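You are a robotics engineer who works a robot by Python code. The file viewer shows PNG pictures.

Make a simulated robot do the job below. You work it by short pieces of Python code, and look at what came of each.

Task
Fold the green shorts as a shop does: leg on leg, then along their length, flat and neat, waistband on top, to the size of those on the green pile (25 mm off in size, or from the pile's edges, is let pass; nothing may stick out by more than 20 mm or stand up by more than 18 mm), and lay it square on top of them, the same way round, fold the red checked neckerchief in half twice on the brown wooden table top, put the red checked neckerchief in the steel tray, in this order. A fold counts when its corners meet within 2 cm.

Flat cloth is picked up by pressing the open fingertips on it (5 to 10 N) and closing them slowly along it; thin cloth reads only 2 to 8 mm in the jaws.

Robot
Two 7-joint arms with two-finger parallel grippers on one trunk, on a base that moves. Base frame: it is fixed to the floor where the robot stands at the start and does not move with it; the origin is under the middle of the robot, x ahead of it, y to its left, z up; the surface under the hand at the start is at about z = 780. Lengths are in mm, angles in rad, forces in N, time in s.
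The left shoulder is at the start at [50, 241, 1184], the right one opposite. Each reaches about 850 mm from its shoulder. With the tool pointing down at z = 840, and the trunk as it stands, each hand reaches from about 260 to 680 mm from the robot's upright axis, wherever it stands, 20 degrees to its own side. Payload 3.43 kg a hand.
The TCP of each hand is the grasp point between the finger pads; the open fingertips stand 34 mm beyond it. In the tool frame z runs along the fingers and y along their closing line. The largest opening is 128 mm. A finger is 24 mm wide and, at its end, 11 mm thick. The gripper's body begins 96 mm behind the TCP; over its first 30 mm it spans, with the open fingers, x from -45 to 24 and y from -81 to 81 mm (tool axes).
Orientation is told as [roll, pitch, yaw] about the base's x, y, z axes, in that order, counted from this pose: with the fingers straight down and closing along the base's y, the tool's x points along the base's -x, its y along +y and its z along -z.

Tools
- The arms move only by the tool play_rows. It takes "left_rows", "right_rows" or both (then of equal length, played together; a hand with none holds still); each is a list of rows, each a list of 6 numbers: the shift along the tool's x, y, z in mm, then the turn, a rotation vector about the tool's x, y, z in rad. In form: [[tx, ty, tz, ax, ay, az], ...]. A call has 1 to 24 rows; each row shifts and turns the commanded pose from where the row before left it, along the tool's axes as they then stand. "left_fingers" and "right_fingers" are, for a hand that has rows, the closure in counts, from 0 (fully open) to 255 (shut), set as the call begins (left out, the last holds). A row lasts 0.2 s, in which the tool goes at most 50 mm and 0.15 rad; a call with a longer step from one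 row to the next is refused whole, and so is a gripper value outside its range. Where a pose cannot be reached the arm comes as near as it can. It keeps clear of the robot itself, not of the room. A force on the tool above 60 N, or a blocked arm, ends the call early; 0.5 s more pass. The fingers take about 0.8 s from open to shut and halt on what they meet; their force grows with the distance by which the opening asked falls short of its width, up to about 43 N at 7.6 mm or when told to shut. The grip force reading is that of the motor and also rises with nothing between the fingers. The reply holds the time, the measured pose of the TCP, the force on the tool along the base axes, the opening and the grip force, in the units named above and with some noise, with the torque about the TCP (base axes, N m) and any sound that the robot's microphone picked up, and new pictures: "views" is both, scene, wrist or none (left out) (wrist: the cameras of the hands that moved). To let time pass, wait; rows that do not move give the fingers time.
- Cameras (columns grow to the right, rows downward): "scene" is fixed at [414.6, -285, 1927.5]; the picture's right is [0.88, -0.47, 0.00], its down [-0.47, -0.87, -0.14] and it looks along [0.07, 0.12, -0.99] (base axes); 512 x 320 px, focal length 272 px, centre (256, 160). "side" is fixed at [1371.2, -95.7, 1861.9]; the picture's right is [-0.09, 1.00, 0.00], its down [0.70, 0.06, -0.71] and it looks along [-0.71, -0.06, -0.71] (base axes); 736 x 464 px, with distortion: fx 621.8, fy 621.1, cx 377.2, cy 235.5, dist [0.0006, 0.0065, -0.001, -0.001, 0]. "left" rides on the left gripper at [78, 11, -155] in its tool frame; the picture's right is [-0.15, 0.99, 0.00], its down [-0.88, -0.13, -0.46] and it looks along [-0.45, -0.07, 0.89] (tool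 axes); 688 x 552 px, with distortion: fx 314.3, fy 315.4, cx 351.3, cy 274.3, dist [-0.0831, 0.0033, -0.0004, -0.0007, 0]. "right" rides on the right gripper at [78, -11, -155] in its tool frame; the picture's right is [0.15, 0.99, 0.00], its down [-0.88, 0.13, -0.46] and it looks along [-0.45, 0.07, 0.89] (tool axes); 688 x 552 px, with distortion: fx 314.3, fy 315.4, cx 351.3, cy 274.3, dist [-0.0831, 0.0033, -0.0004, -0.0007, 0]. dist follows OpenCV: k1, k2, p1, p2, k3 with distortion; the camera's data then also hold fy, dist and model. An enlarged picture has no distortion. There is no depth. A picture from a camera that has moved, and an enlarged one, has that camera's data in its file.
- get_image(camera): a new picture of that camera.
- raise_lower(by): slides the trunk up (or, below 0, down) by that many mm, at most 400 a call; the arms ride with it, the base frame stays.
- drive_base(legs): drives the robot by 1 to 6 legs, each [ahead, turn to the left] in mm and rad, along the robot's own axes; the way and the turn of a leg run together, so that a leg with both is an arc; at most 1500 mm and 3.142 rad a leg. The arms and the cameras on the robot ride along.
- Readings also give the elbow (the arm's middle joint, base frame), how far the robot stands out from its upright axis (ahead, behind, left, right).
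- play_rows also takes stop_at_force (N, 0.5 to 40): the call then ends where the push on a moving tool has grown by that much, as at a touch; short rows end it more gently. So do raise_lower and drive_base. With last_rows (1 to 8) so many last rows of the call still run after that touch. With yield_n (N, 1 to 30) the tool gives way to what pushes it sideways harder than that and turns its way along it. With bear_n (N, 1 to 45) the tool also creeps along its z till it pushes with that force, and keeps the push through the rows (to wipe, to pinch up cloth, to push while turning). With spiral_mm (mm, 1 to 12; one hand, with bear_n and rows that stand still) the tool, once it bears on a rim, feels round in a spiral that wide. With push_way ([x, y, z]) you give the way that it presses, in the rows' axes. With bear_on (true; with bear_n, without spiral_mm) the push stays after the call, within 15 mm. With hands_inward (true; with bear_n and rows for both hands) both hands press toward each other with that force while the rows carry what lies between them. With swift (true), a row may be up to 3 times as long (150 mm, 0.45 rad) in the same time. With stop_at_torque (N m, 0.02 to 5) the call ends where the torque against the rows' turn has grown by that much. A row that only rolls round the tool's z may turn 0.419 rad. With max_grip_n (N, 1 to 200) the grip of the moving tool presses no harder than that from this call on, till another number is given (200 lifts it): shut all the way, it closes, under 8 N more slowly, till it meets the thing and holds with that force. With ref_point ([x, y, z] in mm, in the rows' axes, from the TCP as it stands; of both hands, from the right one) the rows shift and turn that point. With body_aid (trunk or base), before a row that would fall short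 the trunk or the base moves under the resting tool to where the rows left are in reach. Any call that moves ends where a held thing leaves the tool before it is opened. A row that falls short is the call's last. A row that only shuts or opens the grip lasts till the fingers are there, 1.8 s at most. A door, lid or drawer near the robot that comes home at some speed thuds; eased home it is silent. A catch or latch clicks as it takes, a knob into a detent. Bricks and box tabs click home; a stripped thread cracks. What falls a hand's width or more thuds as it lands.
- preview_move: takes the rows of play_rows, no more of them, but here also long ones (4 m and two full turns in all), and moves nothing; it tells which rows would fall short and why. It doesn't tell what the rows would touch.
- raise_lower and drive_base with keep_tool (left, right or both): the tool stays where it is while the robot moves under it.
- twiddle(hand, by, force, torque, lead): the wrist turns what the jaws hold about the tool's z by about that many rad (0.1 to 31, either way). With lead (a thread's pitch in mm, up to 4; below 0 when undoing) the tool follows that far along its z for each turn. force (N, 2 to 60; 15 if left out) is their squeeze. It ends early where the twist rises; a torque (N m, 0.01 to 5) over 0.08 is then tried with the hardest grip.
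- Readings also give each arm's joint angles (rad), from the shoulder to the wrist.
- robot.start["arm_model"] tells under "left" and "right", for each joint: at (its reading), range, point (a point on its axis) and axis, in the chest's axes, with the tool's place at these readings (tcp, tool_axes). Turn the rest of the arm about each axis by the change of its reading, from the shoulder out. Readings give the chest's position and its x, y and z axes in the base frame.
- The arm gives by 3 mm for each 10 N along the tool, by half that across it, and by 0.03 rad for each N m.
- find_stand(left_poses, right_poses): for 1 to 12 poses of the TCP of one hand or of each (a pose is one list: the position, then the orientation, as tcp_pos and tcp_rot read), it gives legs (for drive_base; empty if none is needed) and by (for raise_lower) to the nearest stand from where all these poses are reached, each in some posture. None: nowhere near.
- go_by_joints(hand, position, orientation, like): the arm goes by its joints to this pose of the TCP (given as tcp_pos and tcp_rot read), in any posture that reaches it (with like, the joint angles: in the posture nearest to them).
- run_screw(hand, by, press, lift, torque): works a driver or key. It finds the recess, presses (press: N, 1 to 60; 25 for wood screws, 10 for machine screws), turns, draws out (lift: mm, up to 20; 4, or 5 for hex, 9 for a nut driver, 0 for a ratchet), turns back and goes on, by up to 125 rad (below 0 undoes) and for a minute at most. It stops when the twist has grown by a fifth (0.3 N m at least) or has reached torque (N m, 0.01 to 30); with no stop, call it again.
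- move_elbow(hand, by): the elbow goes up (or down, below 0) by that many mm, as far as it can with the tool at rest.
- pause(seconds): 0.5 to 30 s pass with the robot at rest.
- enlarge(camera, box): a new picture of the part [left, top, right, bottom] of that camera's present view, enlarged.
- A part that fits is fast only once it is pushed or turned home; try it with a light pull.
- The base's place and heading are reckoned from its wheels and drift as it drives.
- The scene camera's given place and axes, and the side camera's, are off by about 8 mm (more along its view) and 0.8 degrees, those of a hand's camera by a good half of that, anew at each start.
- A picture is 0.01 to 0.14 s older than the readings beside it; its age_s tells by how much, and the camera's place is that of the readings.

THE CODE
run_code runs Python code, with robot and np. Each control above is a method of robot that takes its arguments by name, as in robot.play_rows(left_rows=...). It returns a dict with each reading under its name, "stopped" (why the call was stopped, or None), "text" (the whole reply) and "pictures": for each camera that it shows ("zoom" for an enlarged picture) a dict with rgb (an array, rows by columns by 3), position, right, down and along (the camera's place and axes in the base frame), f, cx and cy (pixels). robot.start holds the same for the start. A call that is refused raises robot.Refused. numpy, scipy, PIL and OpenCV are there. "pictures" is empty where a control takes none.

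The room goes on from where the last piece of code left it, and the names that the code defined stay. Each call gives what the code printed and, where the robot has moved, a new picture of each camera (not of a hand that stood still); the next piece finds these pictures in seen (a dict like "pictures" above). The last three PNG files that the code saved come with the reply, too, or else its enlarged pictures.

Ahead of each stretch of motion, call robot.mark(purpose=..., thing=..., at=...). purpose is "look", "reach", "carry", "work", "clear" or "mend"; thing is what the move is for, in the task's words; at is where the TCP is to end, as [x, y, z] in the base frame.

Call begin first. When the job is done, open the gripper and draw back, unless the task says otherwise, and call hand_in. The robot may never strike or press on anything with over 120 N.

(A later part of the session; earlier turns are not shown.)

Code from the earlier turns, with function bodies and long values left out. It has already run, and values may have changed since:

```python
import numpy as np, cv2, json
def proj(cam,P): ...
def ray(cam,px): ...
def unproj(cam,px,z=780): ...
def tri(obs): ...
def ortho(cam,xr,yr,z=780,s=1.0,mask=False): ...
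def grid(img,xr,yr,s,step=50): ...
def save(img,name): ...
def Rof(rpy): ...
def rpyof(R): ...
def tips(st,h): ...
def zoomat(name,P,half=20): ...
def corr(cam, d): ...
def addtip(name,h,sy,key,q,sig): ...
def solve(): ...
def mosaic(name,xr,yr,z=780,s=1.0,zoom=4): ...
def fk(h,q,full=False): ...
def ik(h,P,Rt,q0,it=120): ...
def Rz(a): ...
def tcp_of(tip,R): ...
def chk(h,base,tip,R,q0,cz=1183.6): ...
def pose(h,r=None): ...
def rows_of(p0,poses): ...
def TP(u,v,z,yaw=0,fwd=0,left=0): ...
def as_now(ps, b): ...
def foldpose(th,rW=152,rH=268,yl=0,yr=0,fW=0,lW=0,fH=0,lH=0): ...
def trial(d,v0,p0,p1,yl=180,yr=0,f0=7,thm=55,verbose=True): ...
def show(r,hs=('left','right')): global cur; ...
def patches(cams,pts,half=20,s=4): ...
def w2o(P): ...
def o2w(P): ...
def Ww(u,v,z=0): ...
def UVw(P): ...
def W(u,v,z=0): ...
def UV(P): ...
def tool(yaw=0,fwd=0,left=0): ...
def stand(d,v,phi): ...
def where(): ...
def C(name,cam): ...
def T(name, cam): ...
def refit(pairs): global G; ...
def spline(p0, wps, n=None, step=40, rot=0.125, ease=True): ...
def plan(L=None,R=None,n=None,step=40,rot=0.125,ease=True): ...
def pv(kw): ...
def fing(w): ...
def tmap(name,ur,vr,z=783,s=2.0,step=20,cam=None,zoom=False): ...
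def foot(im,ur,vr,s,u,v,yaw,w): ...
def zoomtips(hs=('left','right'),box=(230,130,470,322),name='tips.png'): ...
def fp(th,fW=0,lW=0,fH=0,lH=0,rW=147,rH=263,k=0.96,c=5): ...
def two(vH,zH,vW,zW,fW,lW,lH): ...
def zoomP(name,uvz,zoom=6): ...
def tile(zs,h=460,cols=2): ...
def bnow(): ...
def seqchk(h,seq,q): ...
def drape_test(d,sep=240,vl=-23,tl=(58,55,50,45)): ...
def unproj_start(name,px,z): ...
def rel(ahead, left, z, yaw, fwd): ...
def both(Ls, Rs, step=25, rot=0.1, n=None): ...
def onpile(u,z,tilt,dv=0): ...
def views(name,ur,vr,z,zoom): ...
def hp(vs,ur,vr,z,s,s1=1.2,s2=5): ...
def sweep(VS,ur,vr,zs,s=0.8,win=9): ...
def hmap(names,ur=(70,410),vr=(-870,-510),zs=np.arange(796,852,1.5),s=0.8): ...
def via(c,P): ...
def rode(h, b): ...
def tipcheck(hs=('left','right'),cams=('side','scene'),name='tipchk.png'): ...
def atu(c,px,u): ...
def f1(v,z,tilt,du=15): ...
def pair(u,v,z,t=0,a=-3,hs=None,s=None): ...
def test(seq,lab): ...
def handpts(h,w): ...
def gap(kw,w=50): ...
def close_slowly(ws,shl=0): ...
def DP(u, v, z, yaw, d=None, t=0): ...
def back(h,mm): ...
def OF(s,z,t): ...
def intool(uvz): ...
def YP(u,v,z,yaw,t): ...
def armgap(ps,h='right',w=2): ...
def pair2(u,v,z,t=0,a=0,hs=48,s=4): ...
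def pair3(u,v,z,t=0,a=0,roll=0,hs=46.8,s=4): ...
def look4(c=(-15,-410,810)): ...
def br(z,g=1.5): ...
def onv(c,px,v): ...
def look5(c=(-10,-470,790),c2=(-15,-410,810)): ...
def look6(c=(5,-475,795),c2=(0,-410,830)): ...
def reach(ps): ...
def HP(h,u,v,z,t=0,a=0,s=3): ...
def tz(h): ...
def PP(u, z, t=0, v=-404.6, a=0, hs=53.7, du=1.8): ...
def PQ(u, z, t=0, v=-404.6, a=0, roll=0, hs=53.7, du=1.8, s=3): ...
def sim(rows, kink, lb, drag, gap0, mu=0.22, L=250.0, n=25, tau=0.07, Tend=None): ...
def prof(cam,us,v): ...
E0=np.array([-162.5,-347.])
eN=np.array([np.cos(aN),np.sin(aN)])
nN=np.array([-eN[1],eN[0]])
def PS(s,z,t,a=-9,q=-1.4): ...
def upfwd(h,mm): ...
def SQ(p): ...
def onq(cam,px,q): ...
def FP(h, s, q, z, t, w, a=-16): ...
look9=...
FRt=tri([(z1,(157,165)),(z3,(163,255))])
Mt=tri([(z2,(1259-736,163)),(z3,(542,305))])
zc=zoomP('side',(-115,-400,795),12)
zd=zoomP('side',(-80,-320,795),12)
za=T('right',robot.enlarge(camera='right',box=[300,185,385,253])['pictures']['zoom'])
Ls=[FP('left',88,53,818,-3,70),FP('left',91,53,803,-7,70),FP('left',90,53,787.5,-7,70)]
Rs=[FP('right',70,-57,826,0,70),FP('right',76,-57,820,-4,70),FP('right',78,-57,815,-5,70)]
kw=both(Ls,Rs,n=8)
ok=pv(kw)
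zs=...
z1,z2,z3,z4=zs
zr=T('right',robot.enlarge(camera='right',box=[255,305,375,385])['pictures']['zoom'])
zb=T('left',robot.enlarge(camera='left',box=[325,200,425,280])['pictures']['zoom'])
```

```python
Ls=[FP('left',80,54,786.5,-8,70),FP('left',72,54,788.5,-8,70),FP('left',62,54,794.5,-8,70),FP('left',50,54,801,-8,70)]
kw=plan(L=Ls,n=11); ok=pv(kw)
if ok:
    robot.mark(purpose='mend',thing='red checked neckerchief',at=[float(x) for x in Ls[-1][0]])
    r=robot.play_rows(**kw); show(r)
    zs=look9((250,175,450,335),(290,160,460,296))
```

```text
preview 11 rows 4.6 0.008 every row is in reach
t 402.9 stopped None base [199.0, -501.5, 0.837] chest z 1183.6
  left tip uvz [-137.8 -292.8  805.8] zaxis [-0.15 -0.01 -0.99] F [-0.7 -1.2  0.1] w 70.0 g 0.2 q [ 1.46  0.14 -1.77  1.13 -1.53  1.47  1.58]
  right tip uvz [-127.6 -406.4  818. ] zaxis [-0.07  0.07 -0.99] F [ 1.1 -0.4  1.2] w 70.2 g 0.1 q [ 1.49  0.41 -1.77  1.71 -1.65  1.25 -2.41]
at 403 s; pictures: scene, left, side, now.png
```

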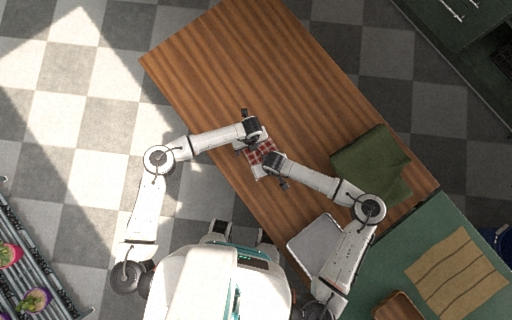

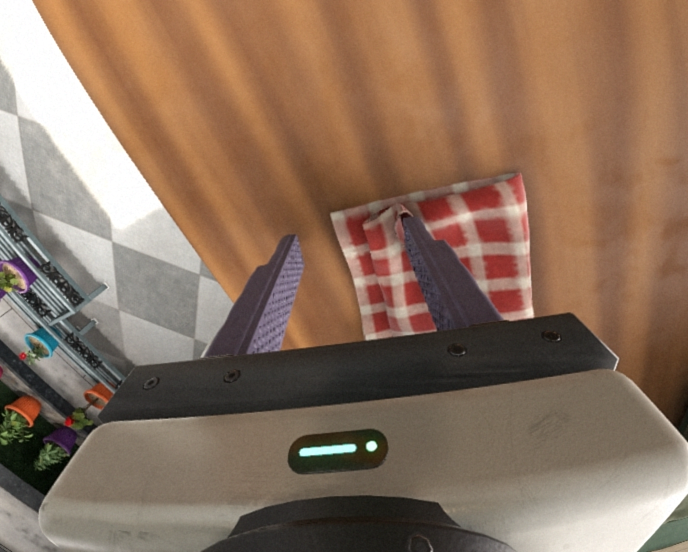

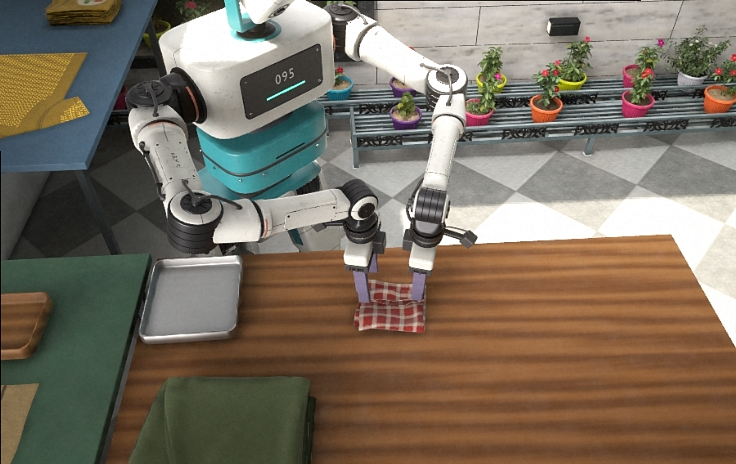

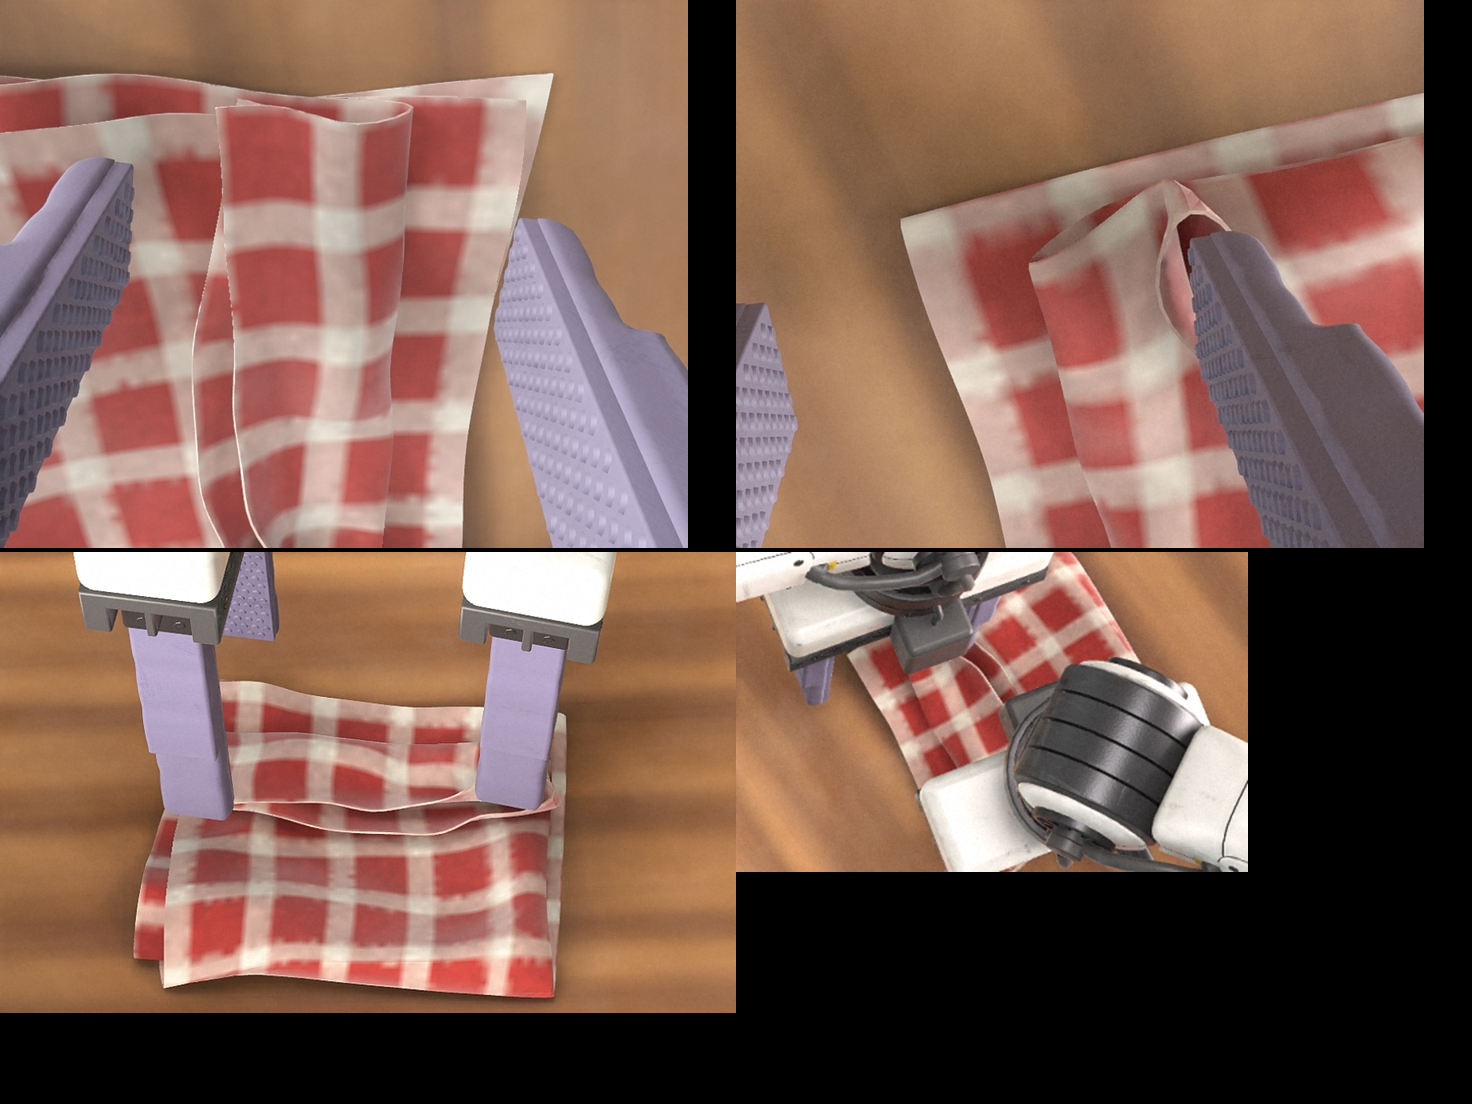

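```python
za=T('right',robot.enlarge(camera='right',box=[280,300,400,396])['pictures']['zoom']); zb=T('left',robot.enlarge(camera='left',box=[355,190,445,262])['pictures']['zoom'])
zc=zoomP('side',(-105,-320,800),12); zd=zoomP('side',(-110,-385,795),12)
save(tile([br(za,1.2),br(zb,1.2),zc,zd]),'now.png')
```

```text
at 403 s; pictures: now.png
```

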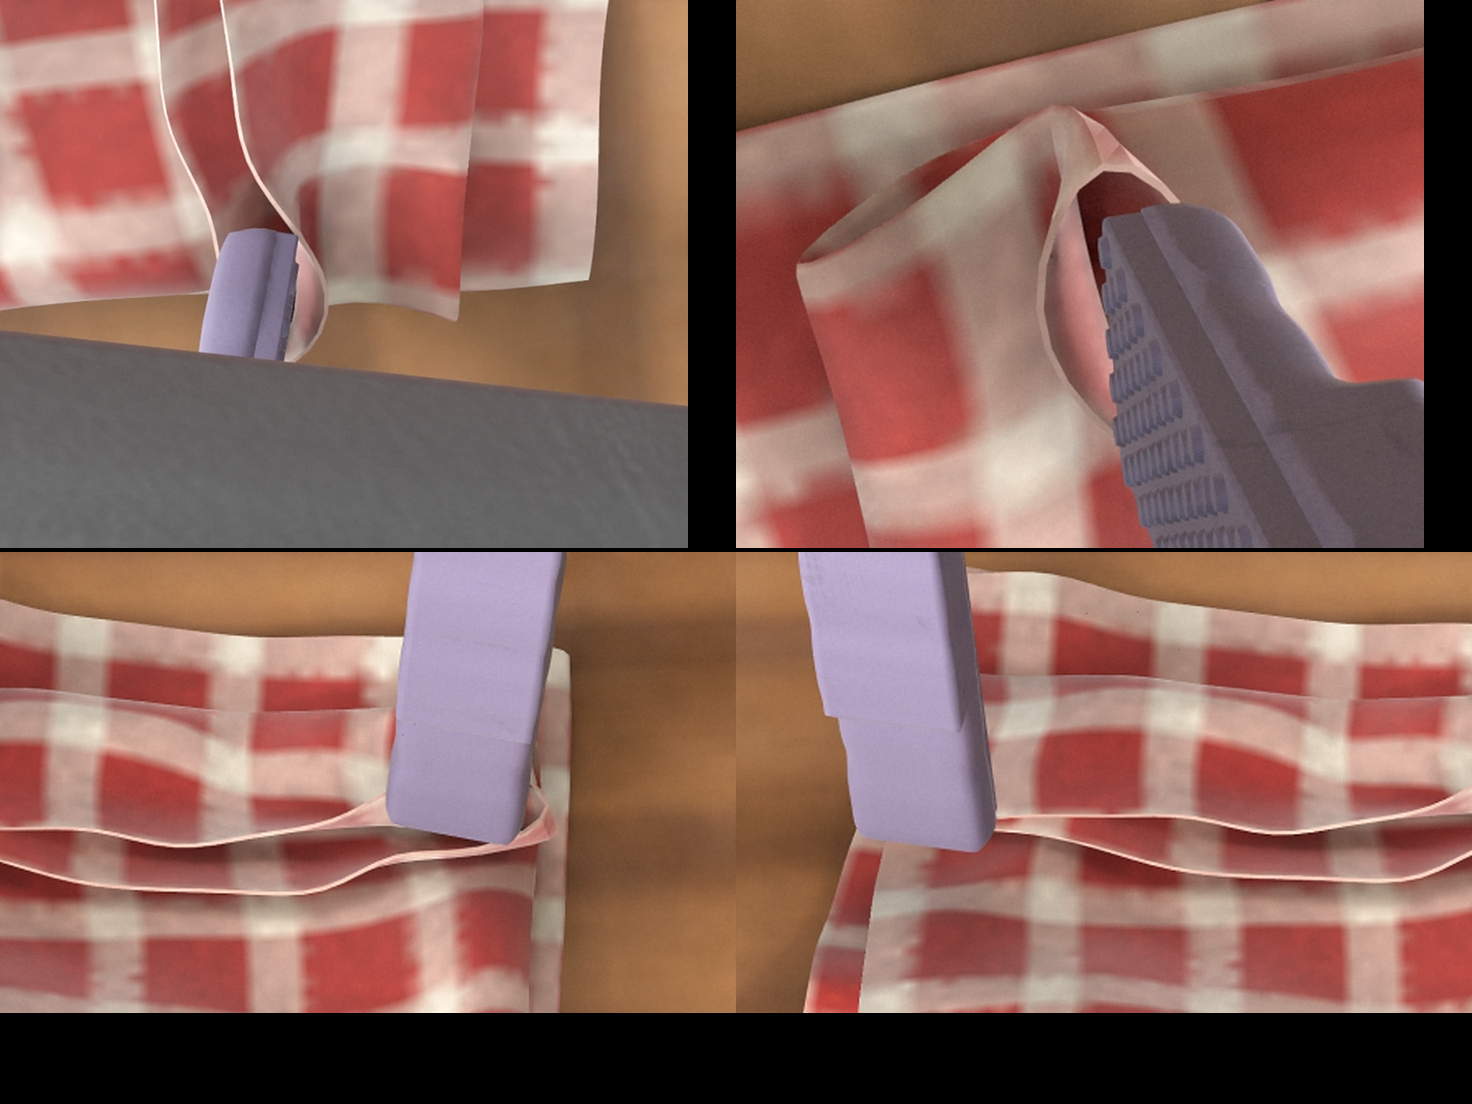

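```python
z1,z2,z3,z4=zs
for nm,a_,b_ in(('R1',(223,222),(279,267)),('R2',(234,350),(442,266)),('L2',(195,368),(432,318)),('R3',(237,437),(604,275)),('L3',(197,465),(590,328))):
    p=tri([(z1,a_),(zd,b_)]); print(nm,SQ(p),(proj(z1,p)-a_).round(),(proj(zd,p)-b_).round())
print('FR',[onq(z1,(216,108),q) for q in(-72,-74,-76)])
p=tri([(zb,(1115-736,150)),(zc,(551,282))]); print('M corner',SQ(p))
print('apexM',[onq(zb,(797-736,265),q) for q in(64,66,68)],'apexR',[onq(z1,(411,110),q) for q in(-68,-70,-72)])
print('Mn',SQ(unproj(z2,(901-736,218),783)),'NR',SQ(unproj(z1,(526,101),781.5)),'NL',SQ(unproj(z1,(553,74),780)))
```

```text
R1 [ 63.1 -46.4 791.1] [-1. -1.] [ 2. -1.]
R2 [ 61.8 -16.6 793.5] [-2. -2.] [ 3. -2.]
L2 [ 72.1 -15.4 794.3] [ -9. -13.] [ 15. -12.]
R3 [ 60.7  11.4 790.5] [4. 5.] [-6.  6.]
L3 [ 72.4  12.4 794.4] [-7. -8.] [ 10. -10.]
FR [array([ 63.4, -72. , 794.7]), array([ 63.2, -74. , 800.8]), array([ 62.9, -76. , 806.8])]
M corner [ 55.   67.5 794.1]
apexM [array([ 25.6,  64. , 798.1]), array([ 26.6,  66. , 803.3]), array([ 27.7,  68. , 808.6])] apexR [array([ 23.3, -68. , 783.8]), array([ 24.2, -70. , 789.9]), array([ 25.2, -72. , 795.9])]
Mn [  2.   71.9 783. ] NR [ -1.5 -69.2 781.5] NL [ -7.1 -74.6 780. ]
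at 403 s; pictures: none, as the robot has not moved
```

```python
Ls=[FP('left',60,54,805,-8,70),FP('left',72,54,801,-8,70),FP('left',72,54,787,-8,70),FP('left',59,54,786.5,-8,70),FP('left',46,54,789,-7,70),FP('left',34,54,795,-5,70)]
kw=plan(L=Ls,n=16); ok=pv(kw)
if ok:
    r=robot.play_rows(**kw); show(r)
    zs=look9((250,175,490,367),(310,160,480,296))
```

```text
preview 16 rows 7.3 0.011 every row is in reach
t 406.3 stopped None base [199.0, -501.5, 0.837] chest z 1183.6
  left tip uvz [-153.4 -288.6  798.2] zaxis [-0.1  -0.02 -0.99] F [ 0.8 -0.5  2.2] w 70.0 g 0.1 q [ 1.45  0.24 -1.77  1.28 -1.56  1.41  1.63]
  right tip uvz [-127.7 -406.4  818. ] zaxis [-0.07  0.07 -0.99] F [ 0.6 -0.5  1.3] w 70.2 g 0.0 q [ 1.49  0.41 -1.77  1.71 -1.65  1.25 -2.41]
at 406 s; pictures: scene, left, side, now.png
```

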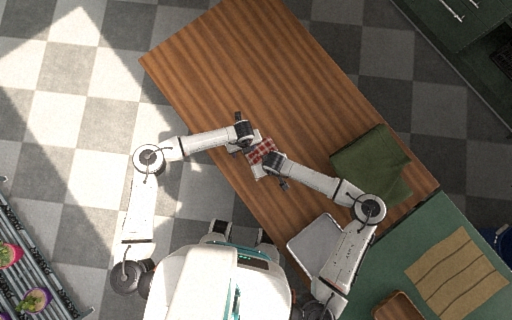

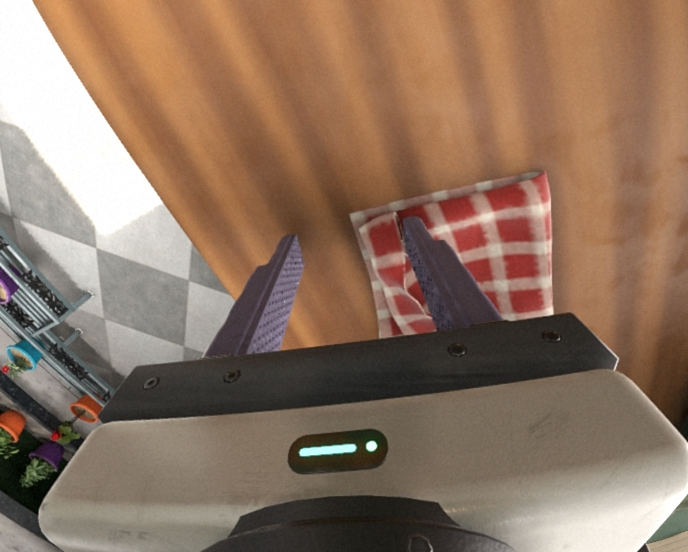

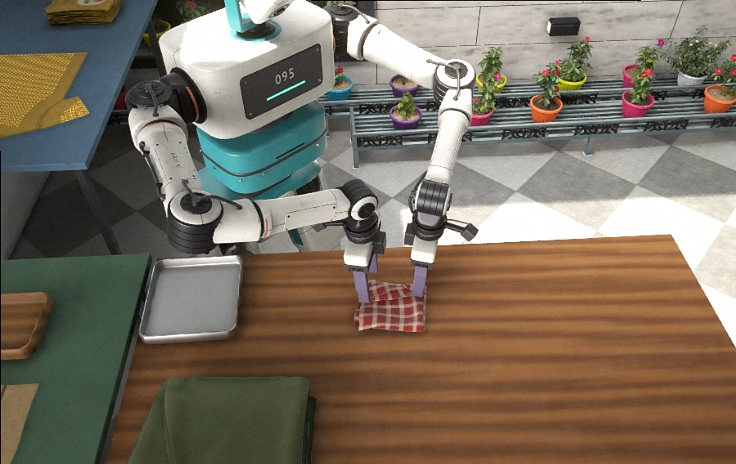

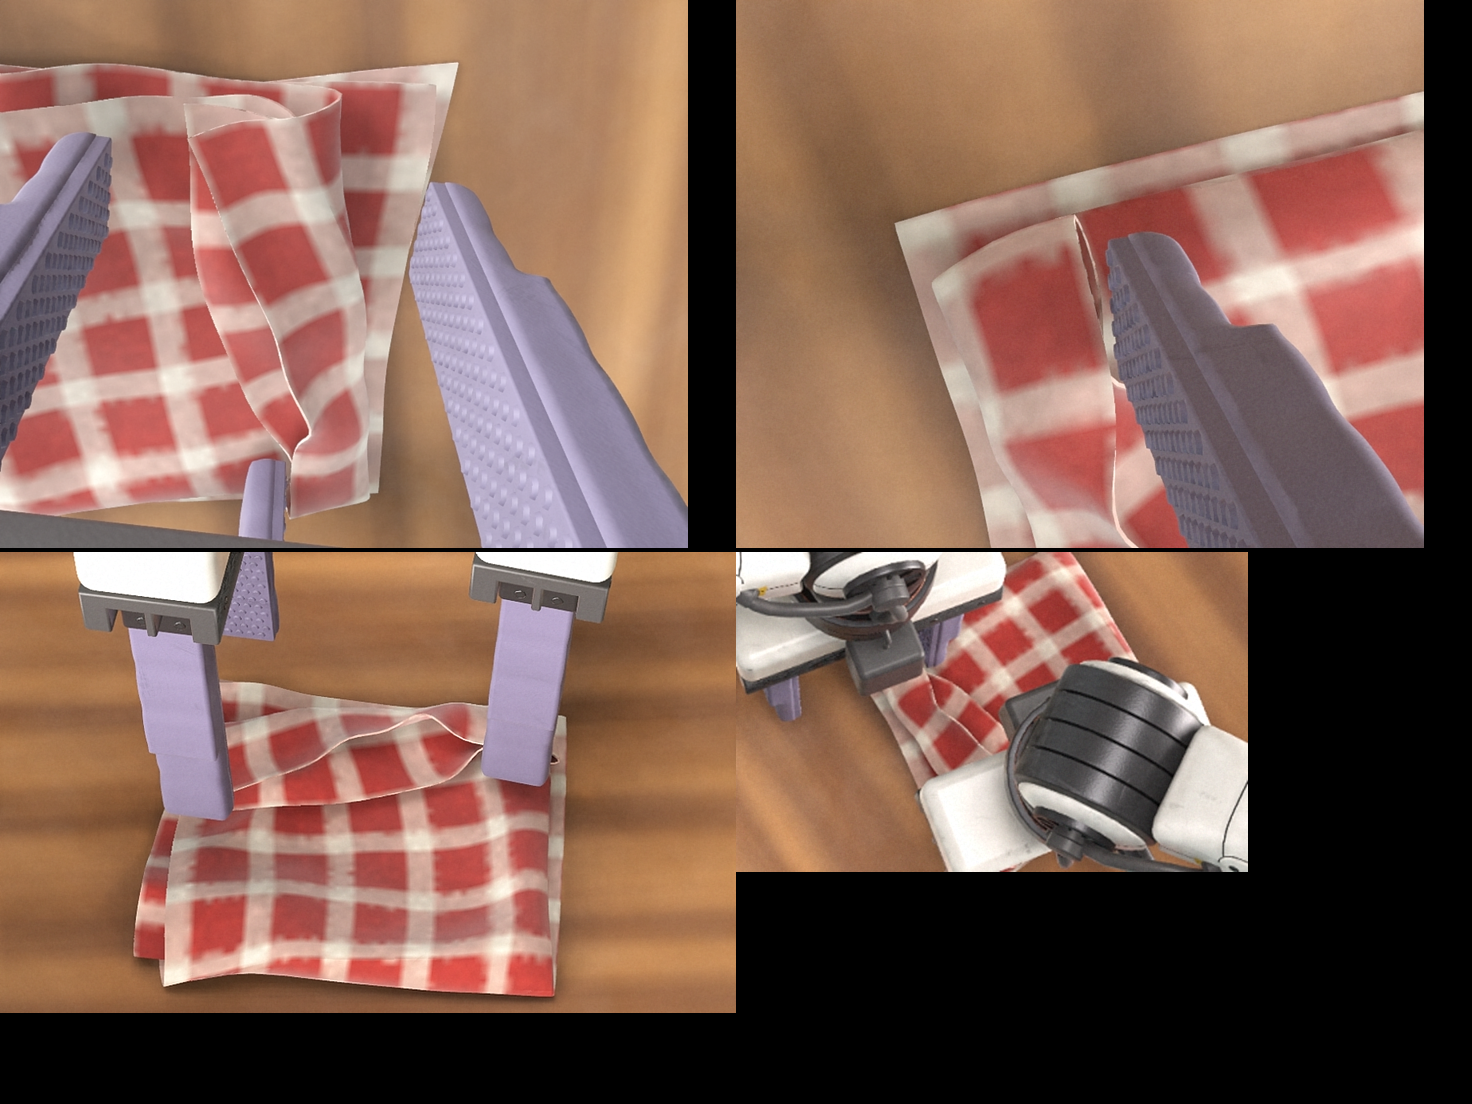

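```python
Ls=[FP('left',27,54,801,-6,70),FP('left',18,54,804,-6,70),FP('left',8,54,802,-4,70)]
kw=plan(L=Ls,n=8); ok=pv(kw)
if ok:
    r=robot.play_rows(**kw); show(r)
    zs=look9((250,175,490,367),(320,160,490,296),c=(-120,-355,795))
```

```text
preview 8 rows 4.6 0.013 every row is in reach
t 408.4 stopped None base [199.0, -501.5, 0.837] chest z 1183.6
  left tip uvz [-180.1 -285.9  804.8] zaxis [-0.09 -0.03 -1.  ] F [-0.8 -0.9  2.3] w 70.0 g 0.1 q [ 1.46  0.34 -1.77  1.44 -1.57  1.39  1.68]
  right tip uvz [-127.7 -406.4  818. ] zaxis [-0.07  0.07 -0.99] F [ 0.6 -0.5  1.3] w 70.2 g 0.1 q [ 1.49  0.41 -1.77  1.71 -1.65  1.25 -2.41]
at 408 s; pictures: scene, left, side, now.png
```

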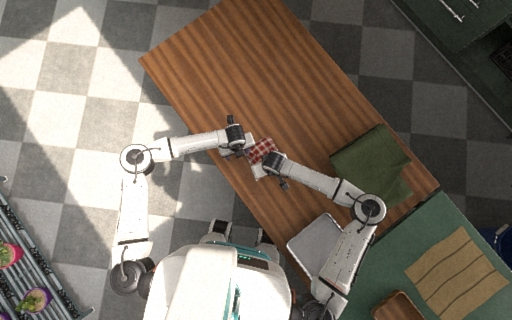

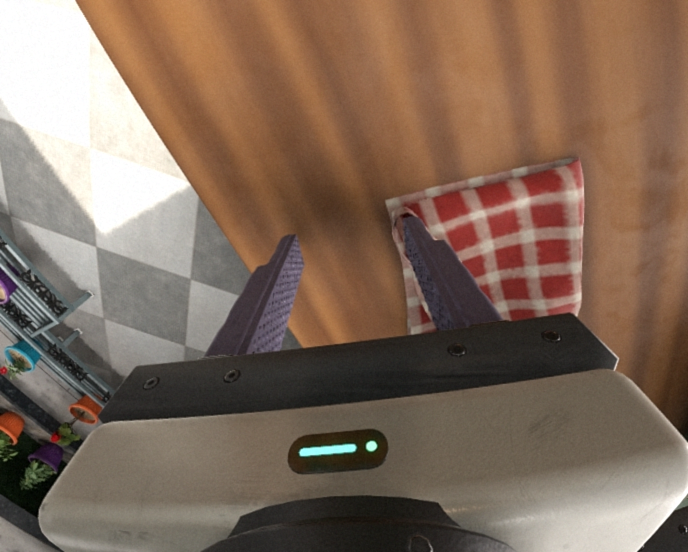

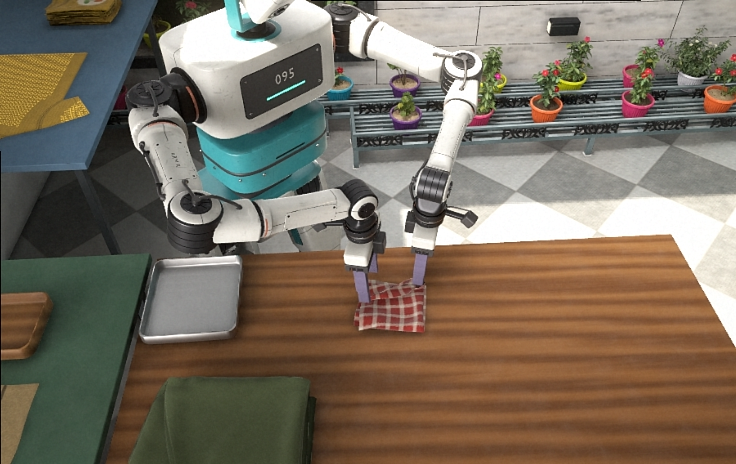

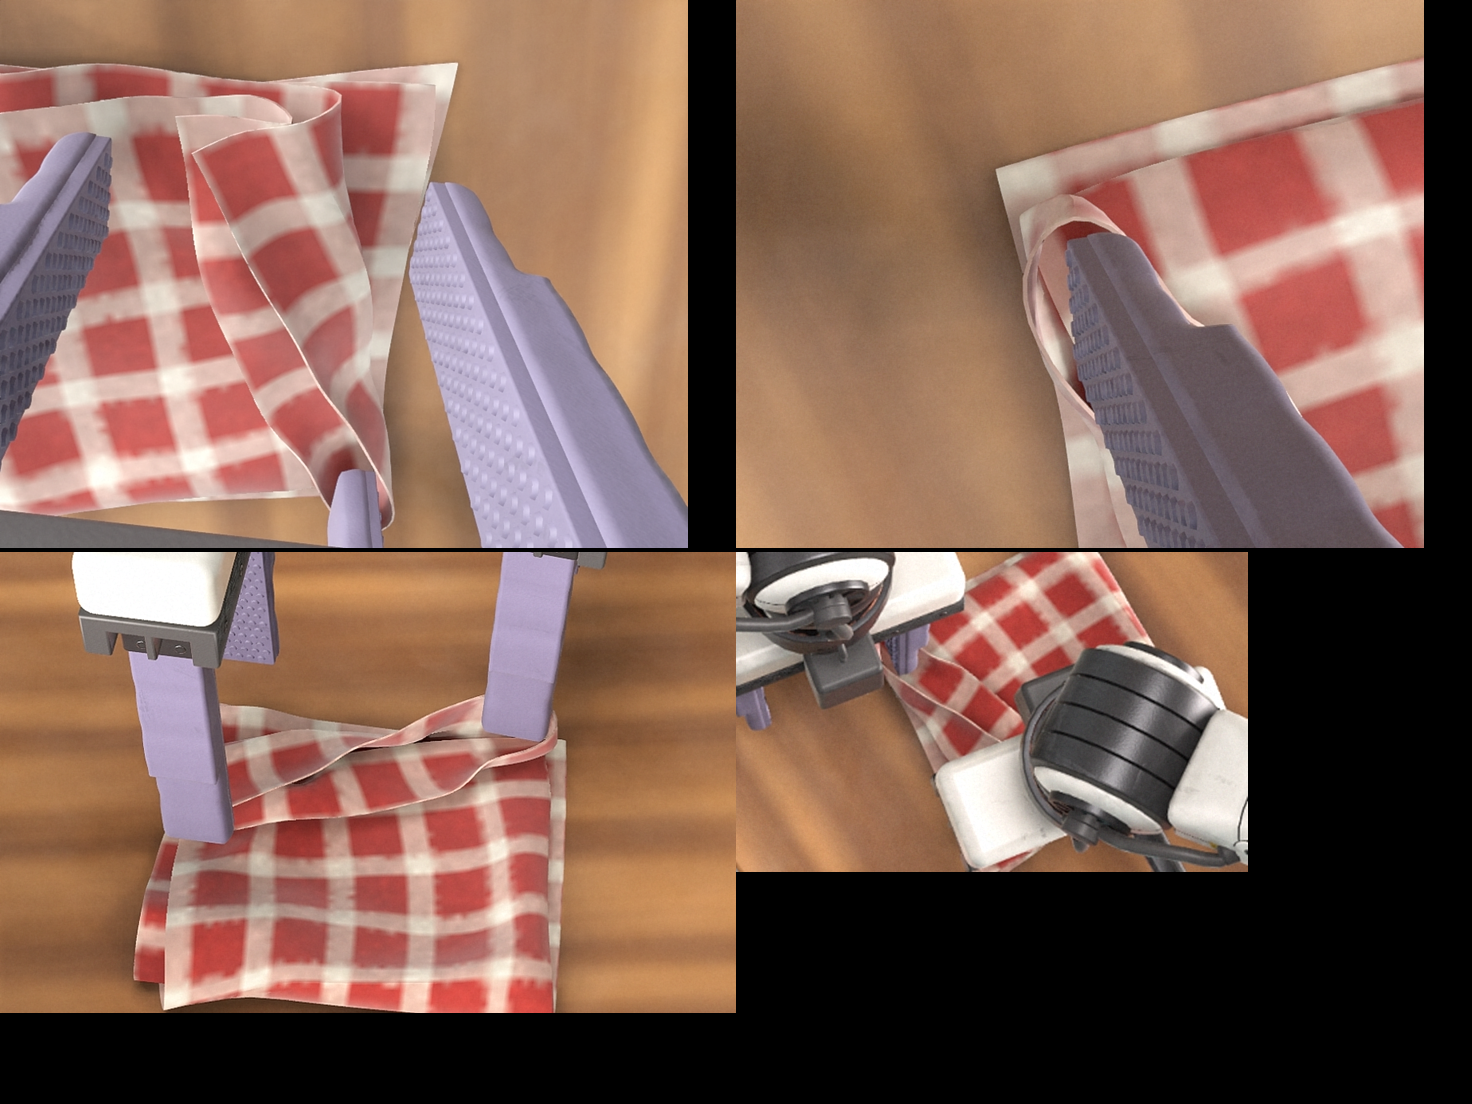

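```python
Ls=[FP('left',11,55,814,-3,70),FP('left',28,55,812,-1,70),FP('left',33,55,800,0,70),FP('left',31,55,791,0,70)]
kw=plan(L=Ls,n=9); ok=pv(kw)
if ok:
    robot.mark(purpose='reach',thing='red checked neckerchief',at=[float(x) for x in FP('left',12,55,791,0,2)[0]])
    r=robot.play_rows(**kw); show(r)
    zs=look9((250,175,490,367),(320,160,490,296),c=(-120,-355,795))
```

```text
preview 9 rows 7.8 0.014 every row is in reach
t 410.6 stopped None base [199.0, -501.5, 0.837] chest z 1183.6
  left tip uvz [-157.2 -288.4  790.6] zaxis [-0.01 -0.05 -1.  ] F [-1.3 -0.2  1.3] w 70.0 g 0.2 q [ 1.43  0.33 -1.76  1.4  -1.61  1.31  1.66]
  right tip uvz [-127.7 -406.3  818. ] zaxis [-0.07  0.07 -0.99] F [ 0.8 -0.6  0.6] w 70.2 g 0.0 q [ 1.49  0.41 -1.77  1.71 -1.65  1.25 -2.41]
at 411 s; pictures: scene, left, side, now.png
```

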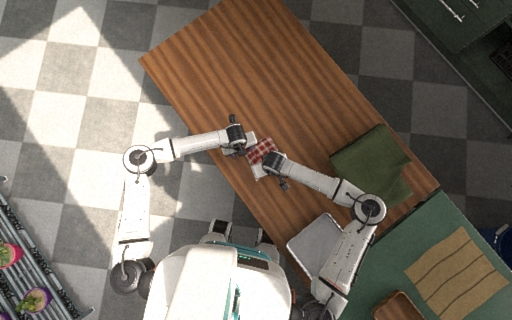

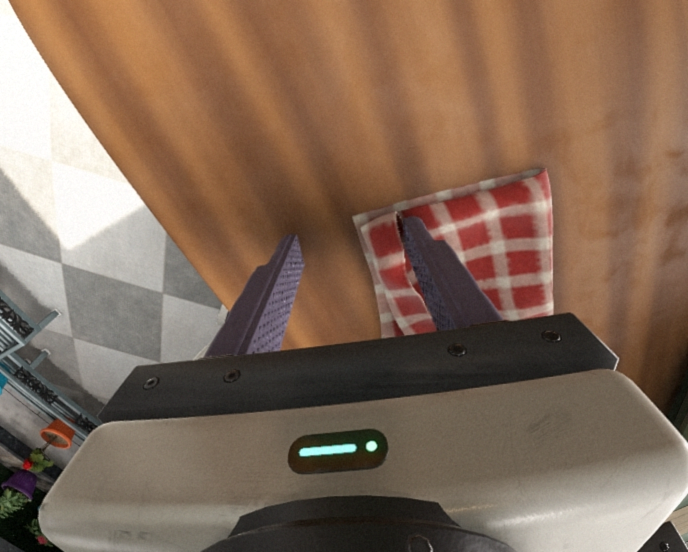

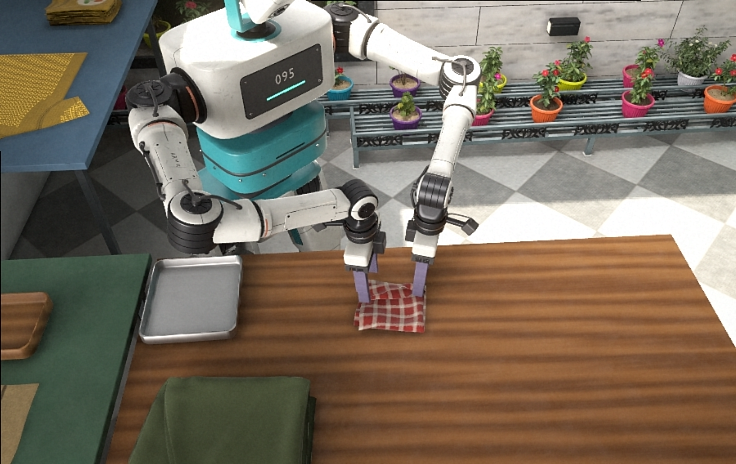

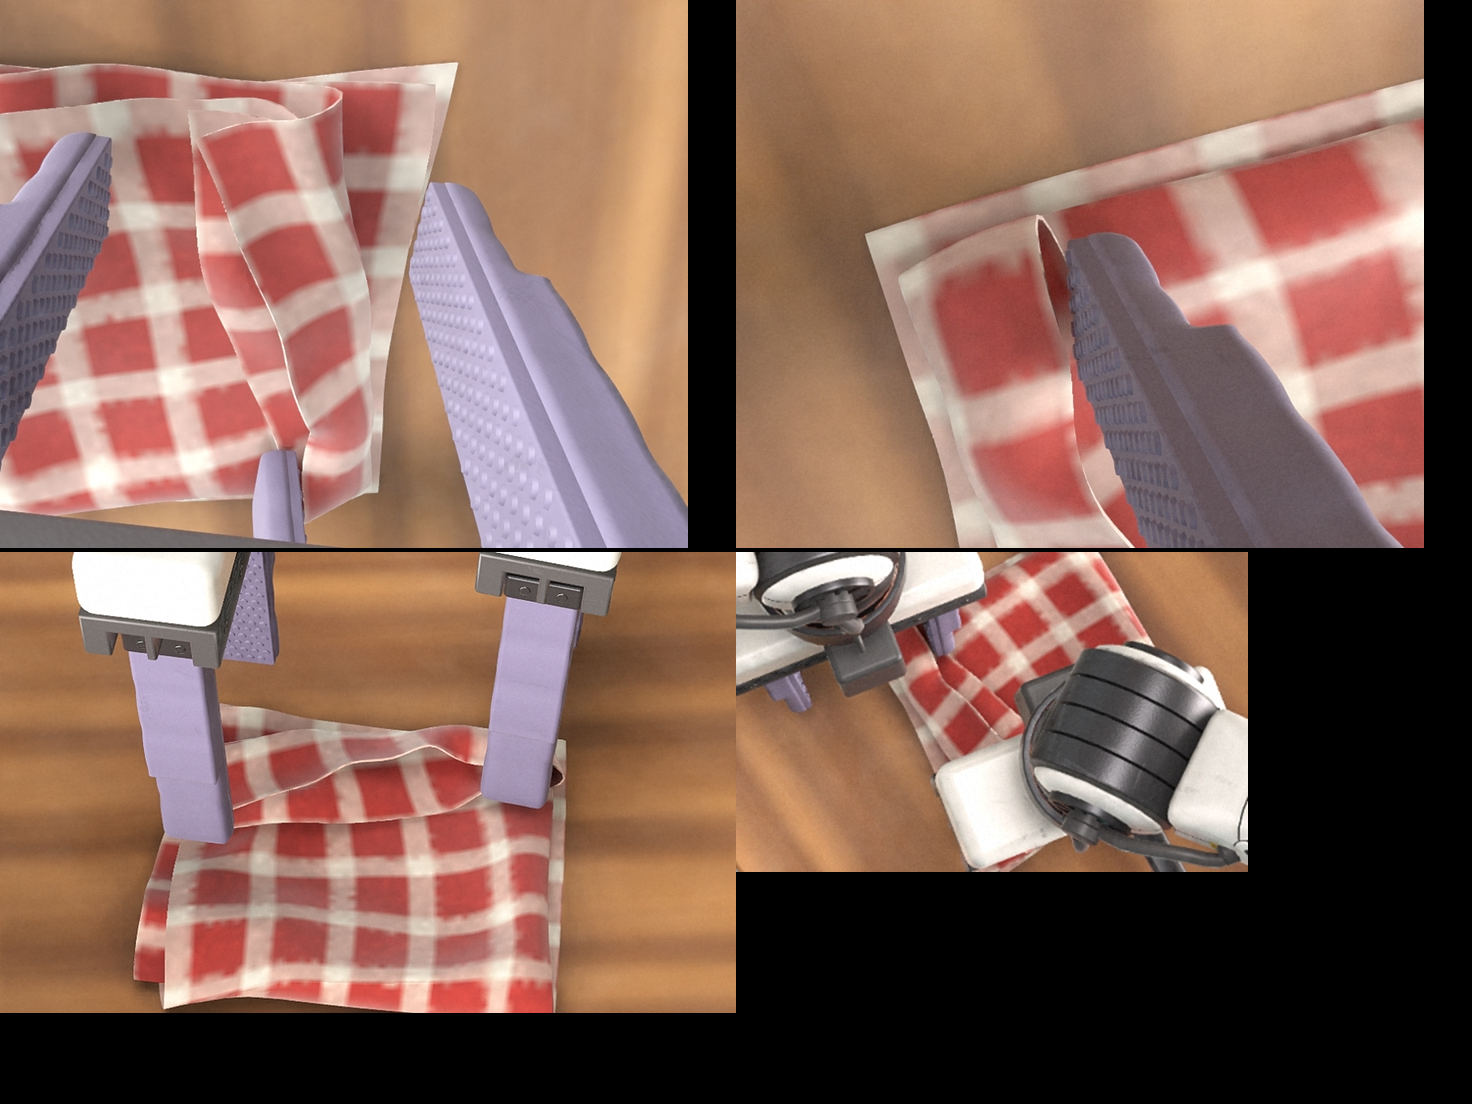

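```python
Ls=[FP('left',35,55,802,-2,70),FP('left',50,55,802,-4,70),FP('left',52,55,787,-5,70),FP('left',36,55,786.3,-5,70),FP('left',20,55,787,-4,70),FP('left',6,55,788.5,-3,70)]
kw=plan(L=Ls,n=17); ok=pv(kw)
if ok:
    r=robot.play_rows(**kw); show(r)
    zs=look9((250,175,490,367),(330,170,470,282),c=(-120,-355,795))
```

```text
preview 17 rows 7.9 0.014 every row is in reach
t 414.4 stopped None base [199.0, -501.5, 0.837] chest z 1183.6
  left tip uvz [-180.9 -283.4  790.9] zaxis [-0.06 -0.04 -1.  ] F [-1.  -2.6  2.5] w 70.0 g 0.1 q [ 1.44  0.36 -1.77  1.45 -1.61  1.35  1.67]
  right tip uvz [-127.6 -406.4  818. ] zaxis [-0.07  0.07 -0.99] F [ 0.2 -2.   0.6] w 70.2 g 0.0 q [ 1.49  0.41 -1.77  1.71 -1.65  1.25 -2.41]
at 415 s; pictures: scene, left, side, now.png
```

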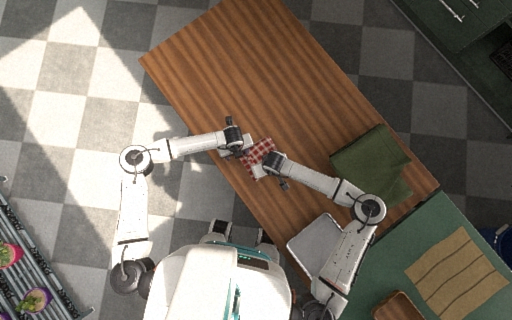

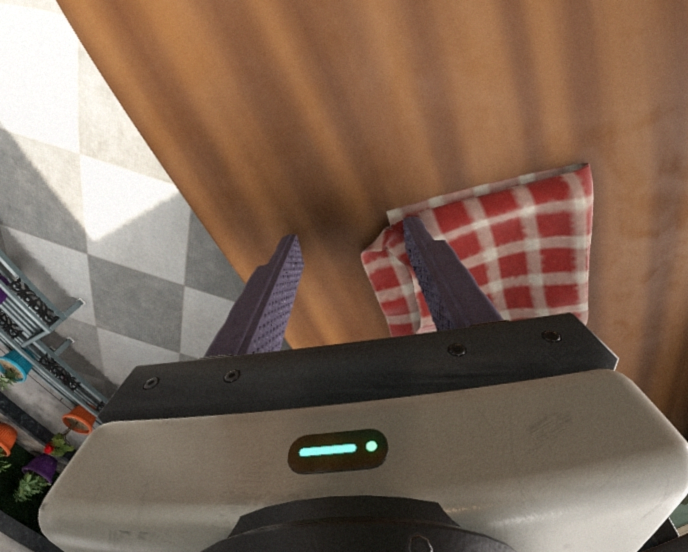

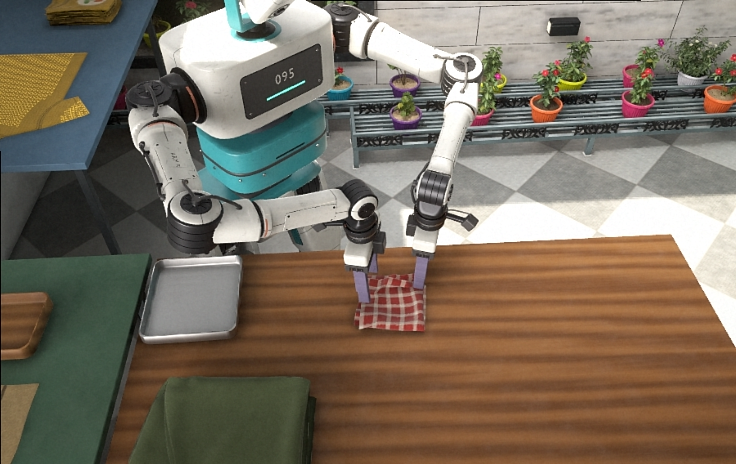

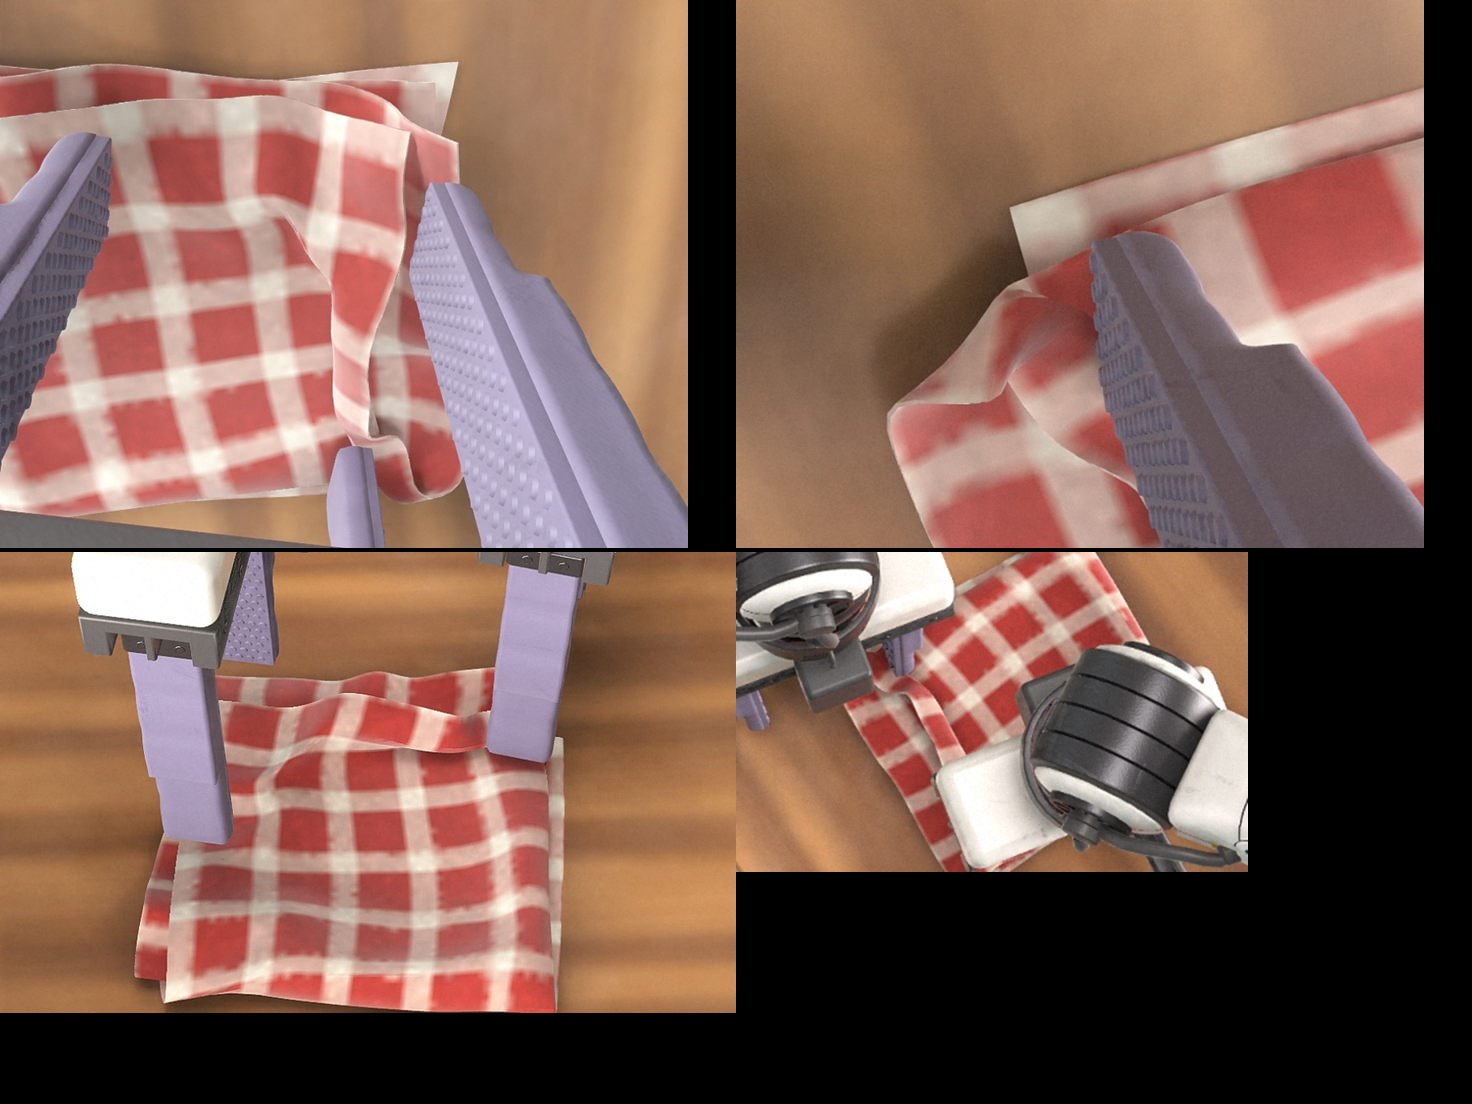

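```python
import inspect
zs=look9((230,150,510,374),(200,150,480,374),(-110,-355,795),6)
R_=T('right',robot.get_image(camera='right')['pictures']['right']); L_=T('left',robot.get_image(camera='left')['pictures']['left'])
save(tile([br(R_,1.2),br(L_,1.2)]),'full.png')
print([z['rgb'].shape for z in zs])
for h in('left','right'): print(h,pose(h)[0].round(1))
```

```text
[(548, 688, 3), (548, 688, 3), (461, 736, 3), (320, 512, 3)]
left [453.7 -88.6 824.8]
right [ 523.4 -207.3  851.8]
at 415 s; pictures: now.png, full.png
```

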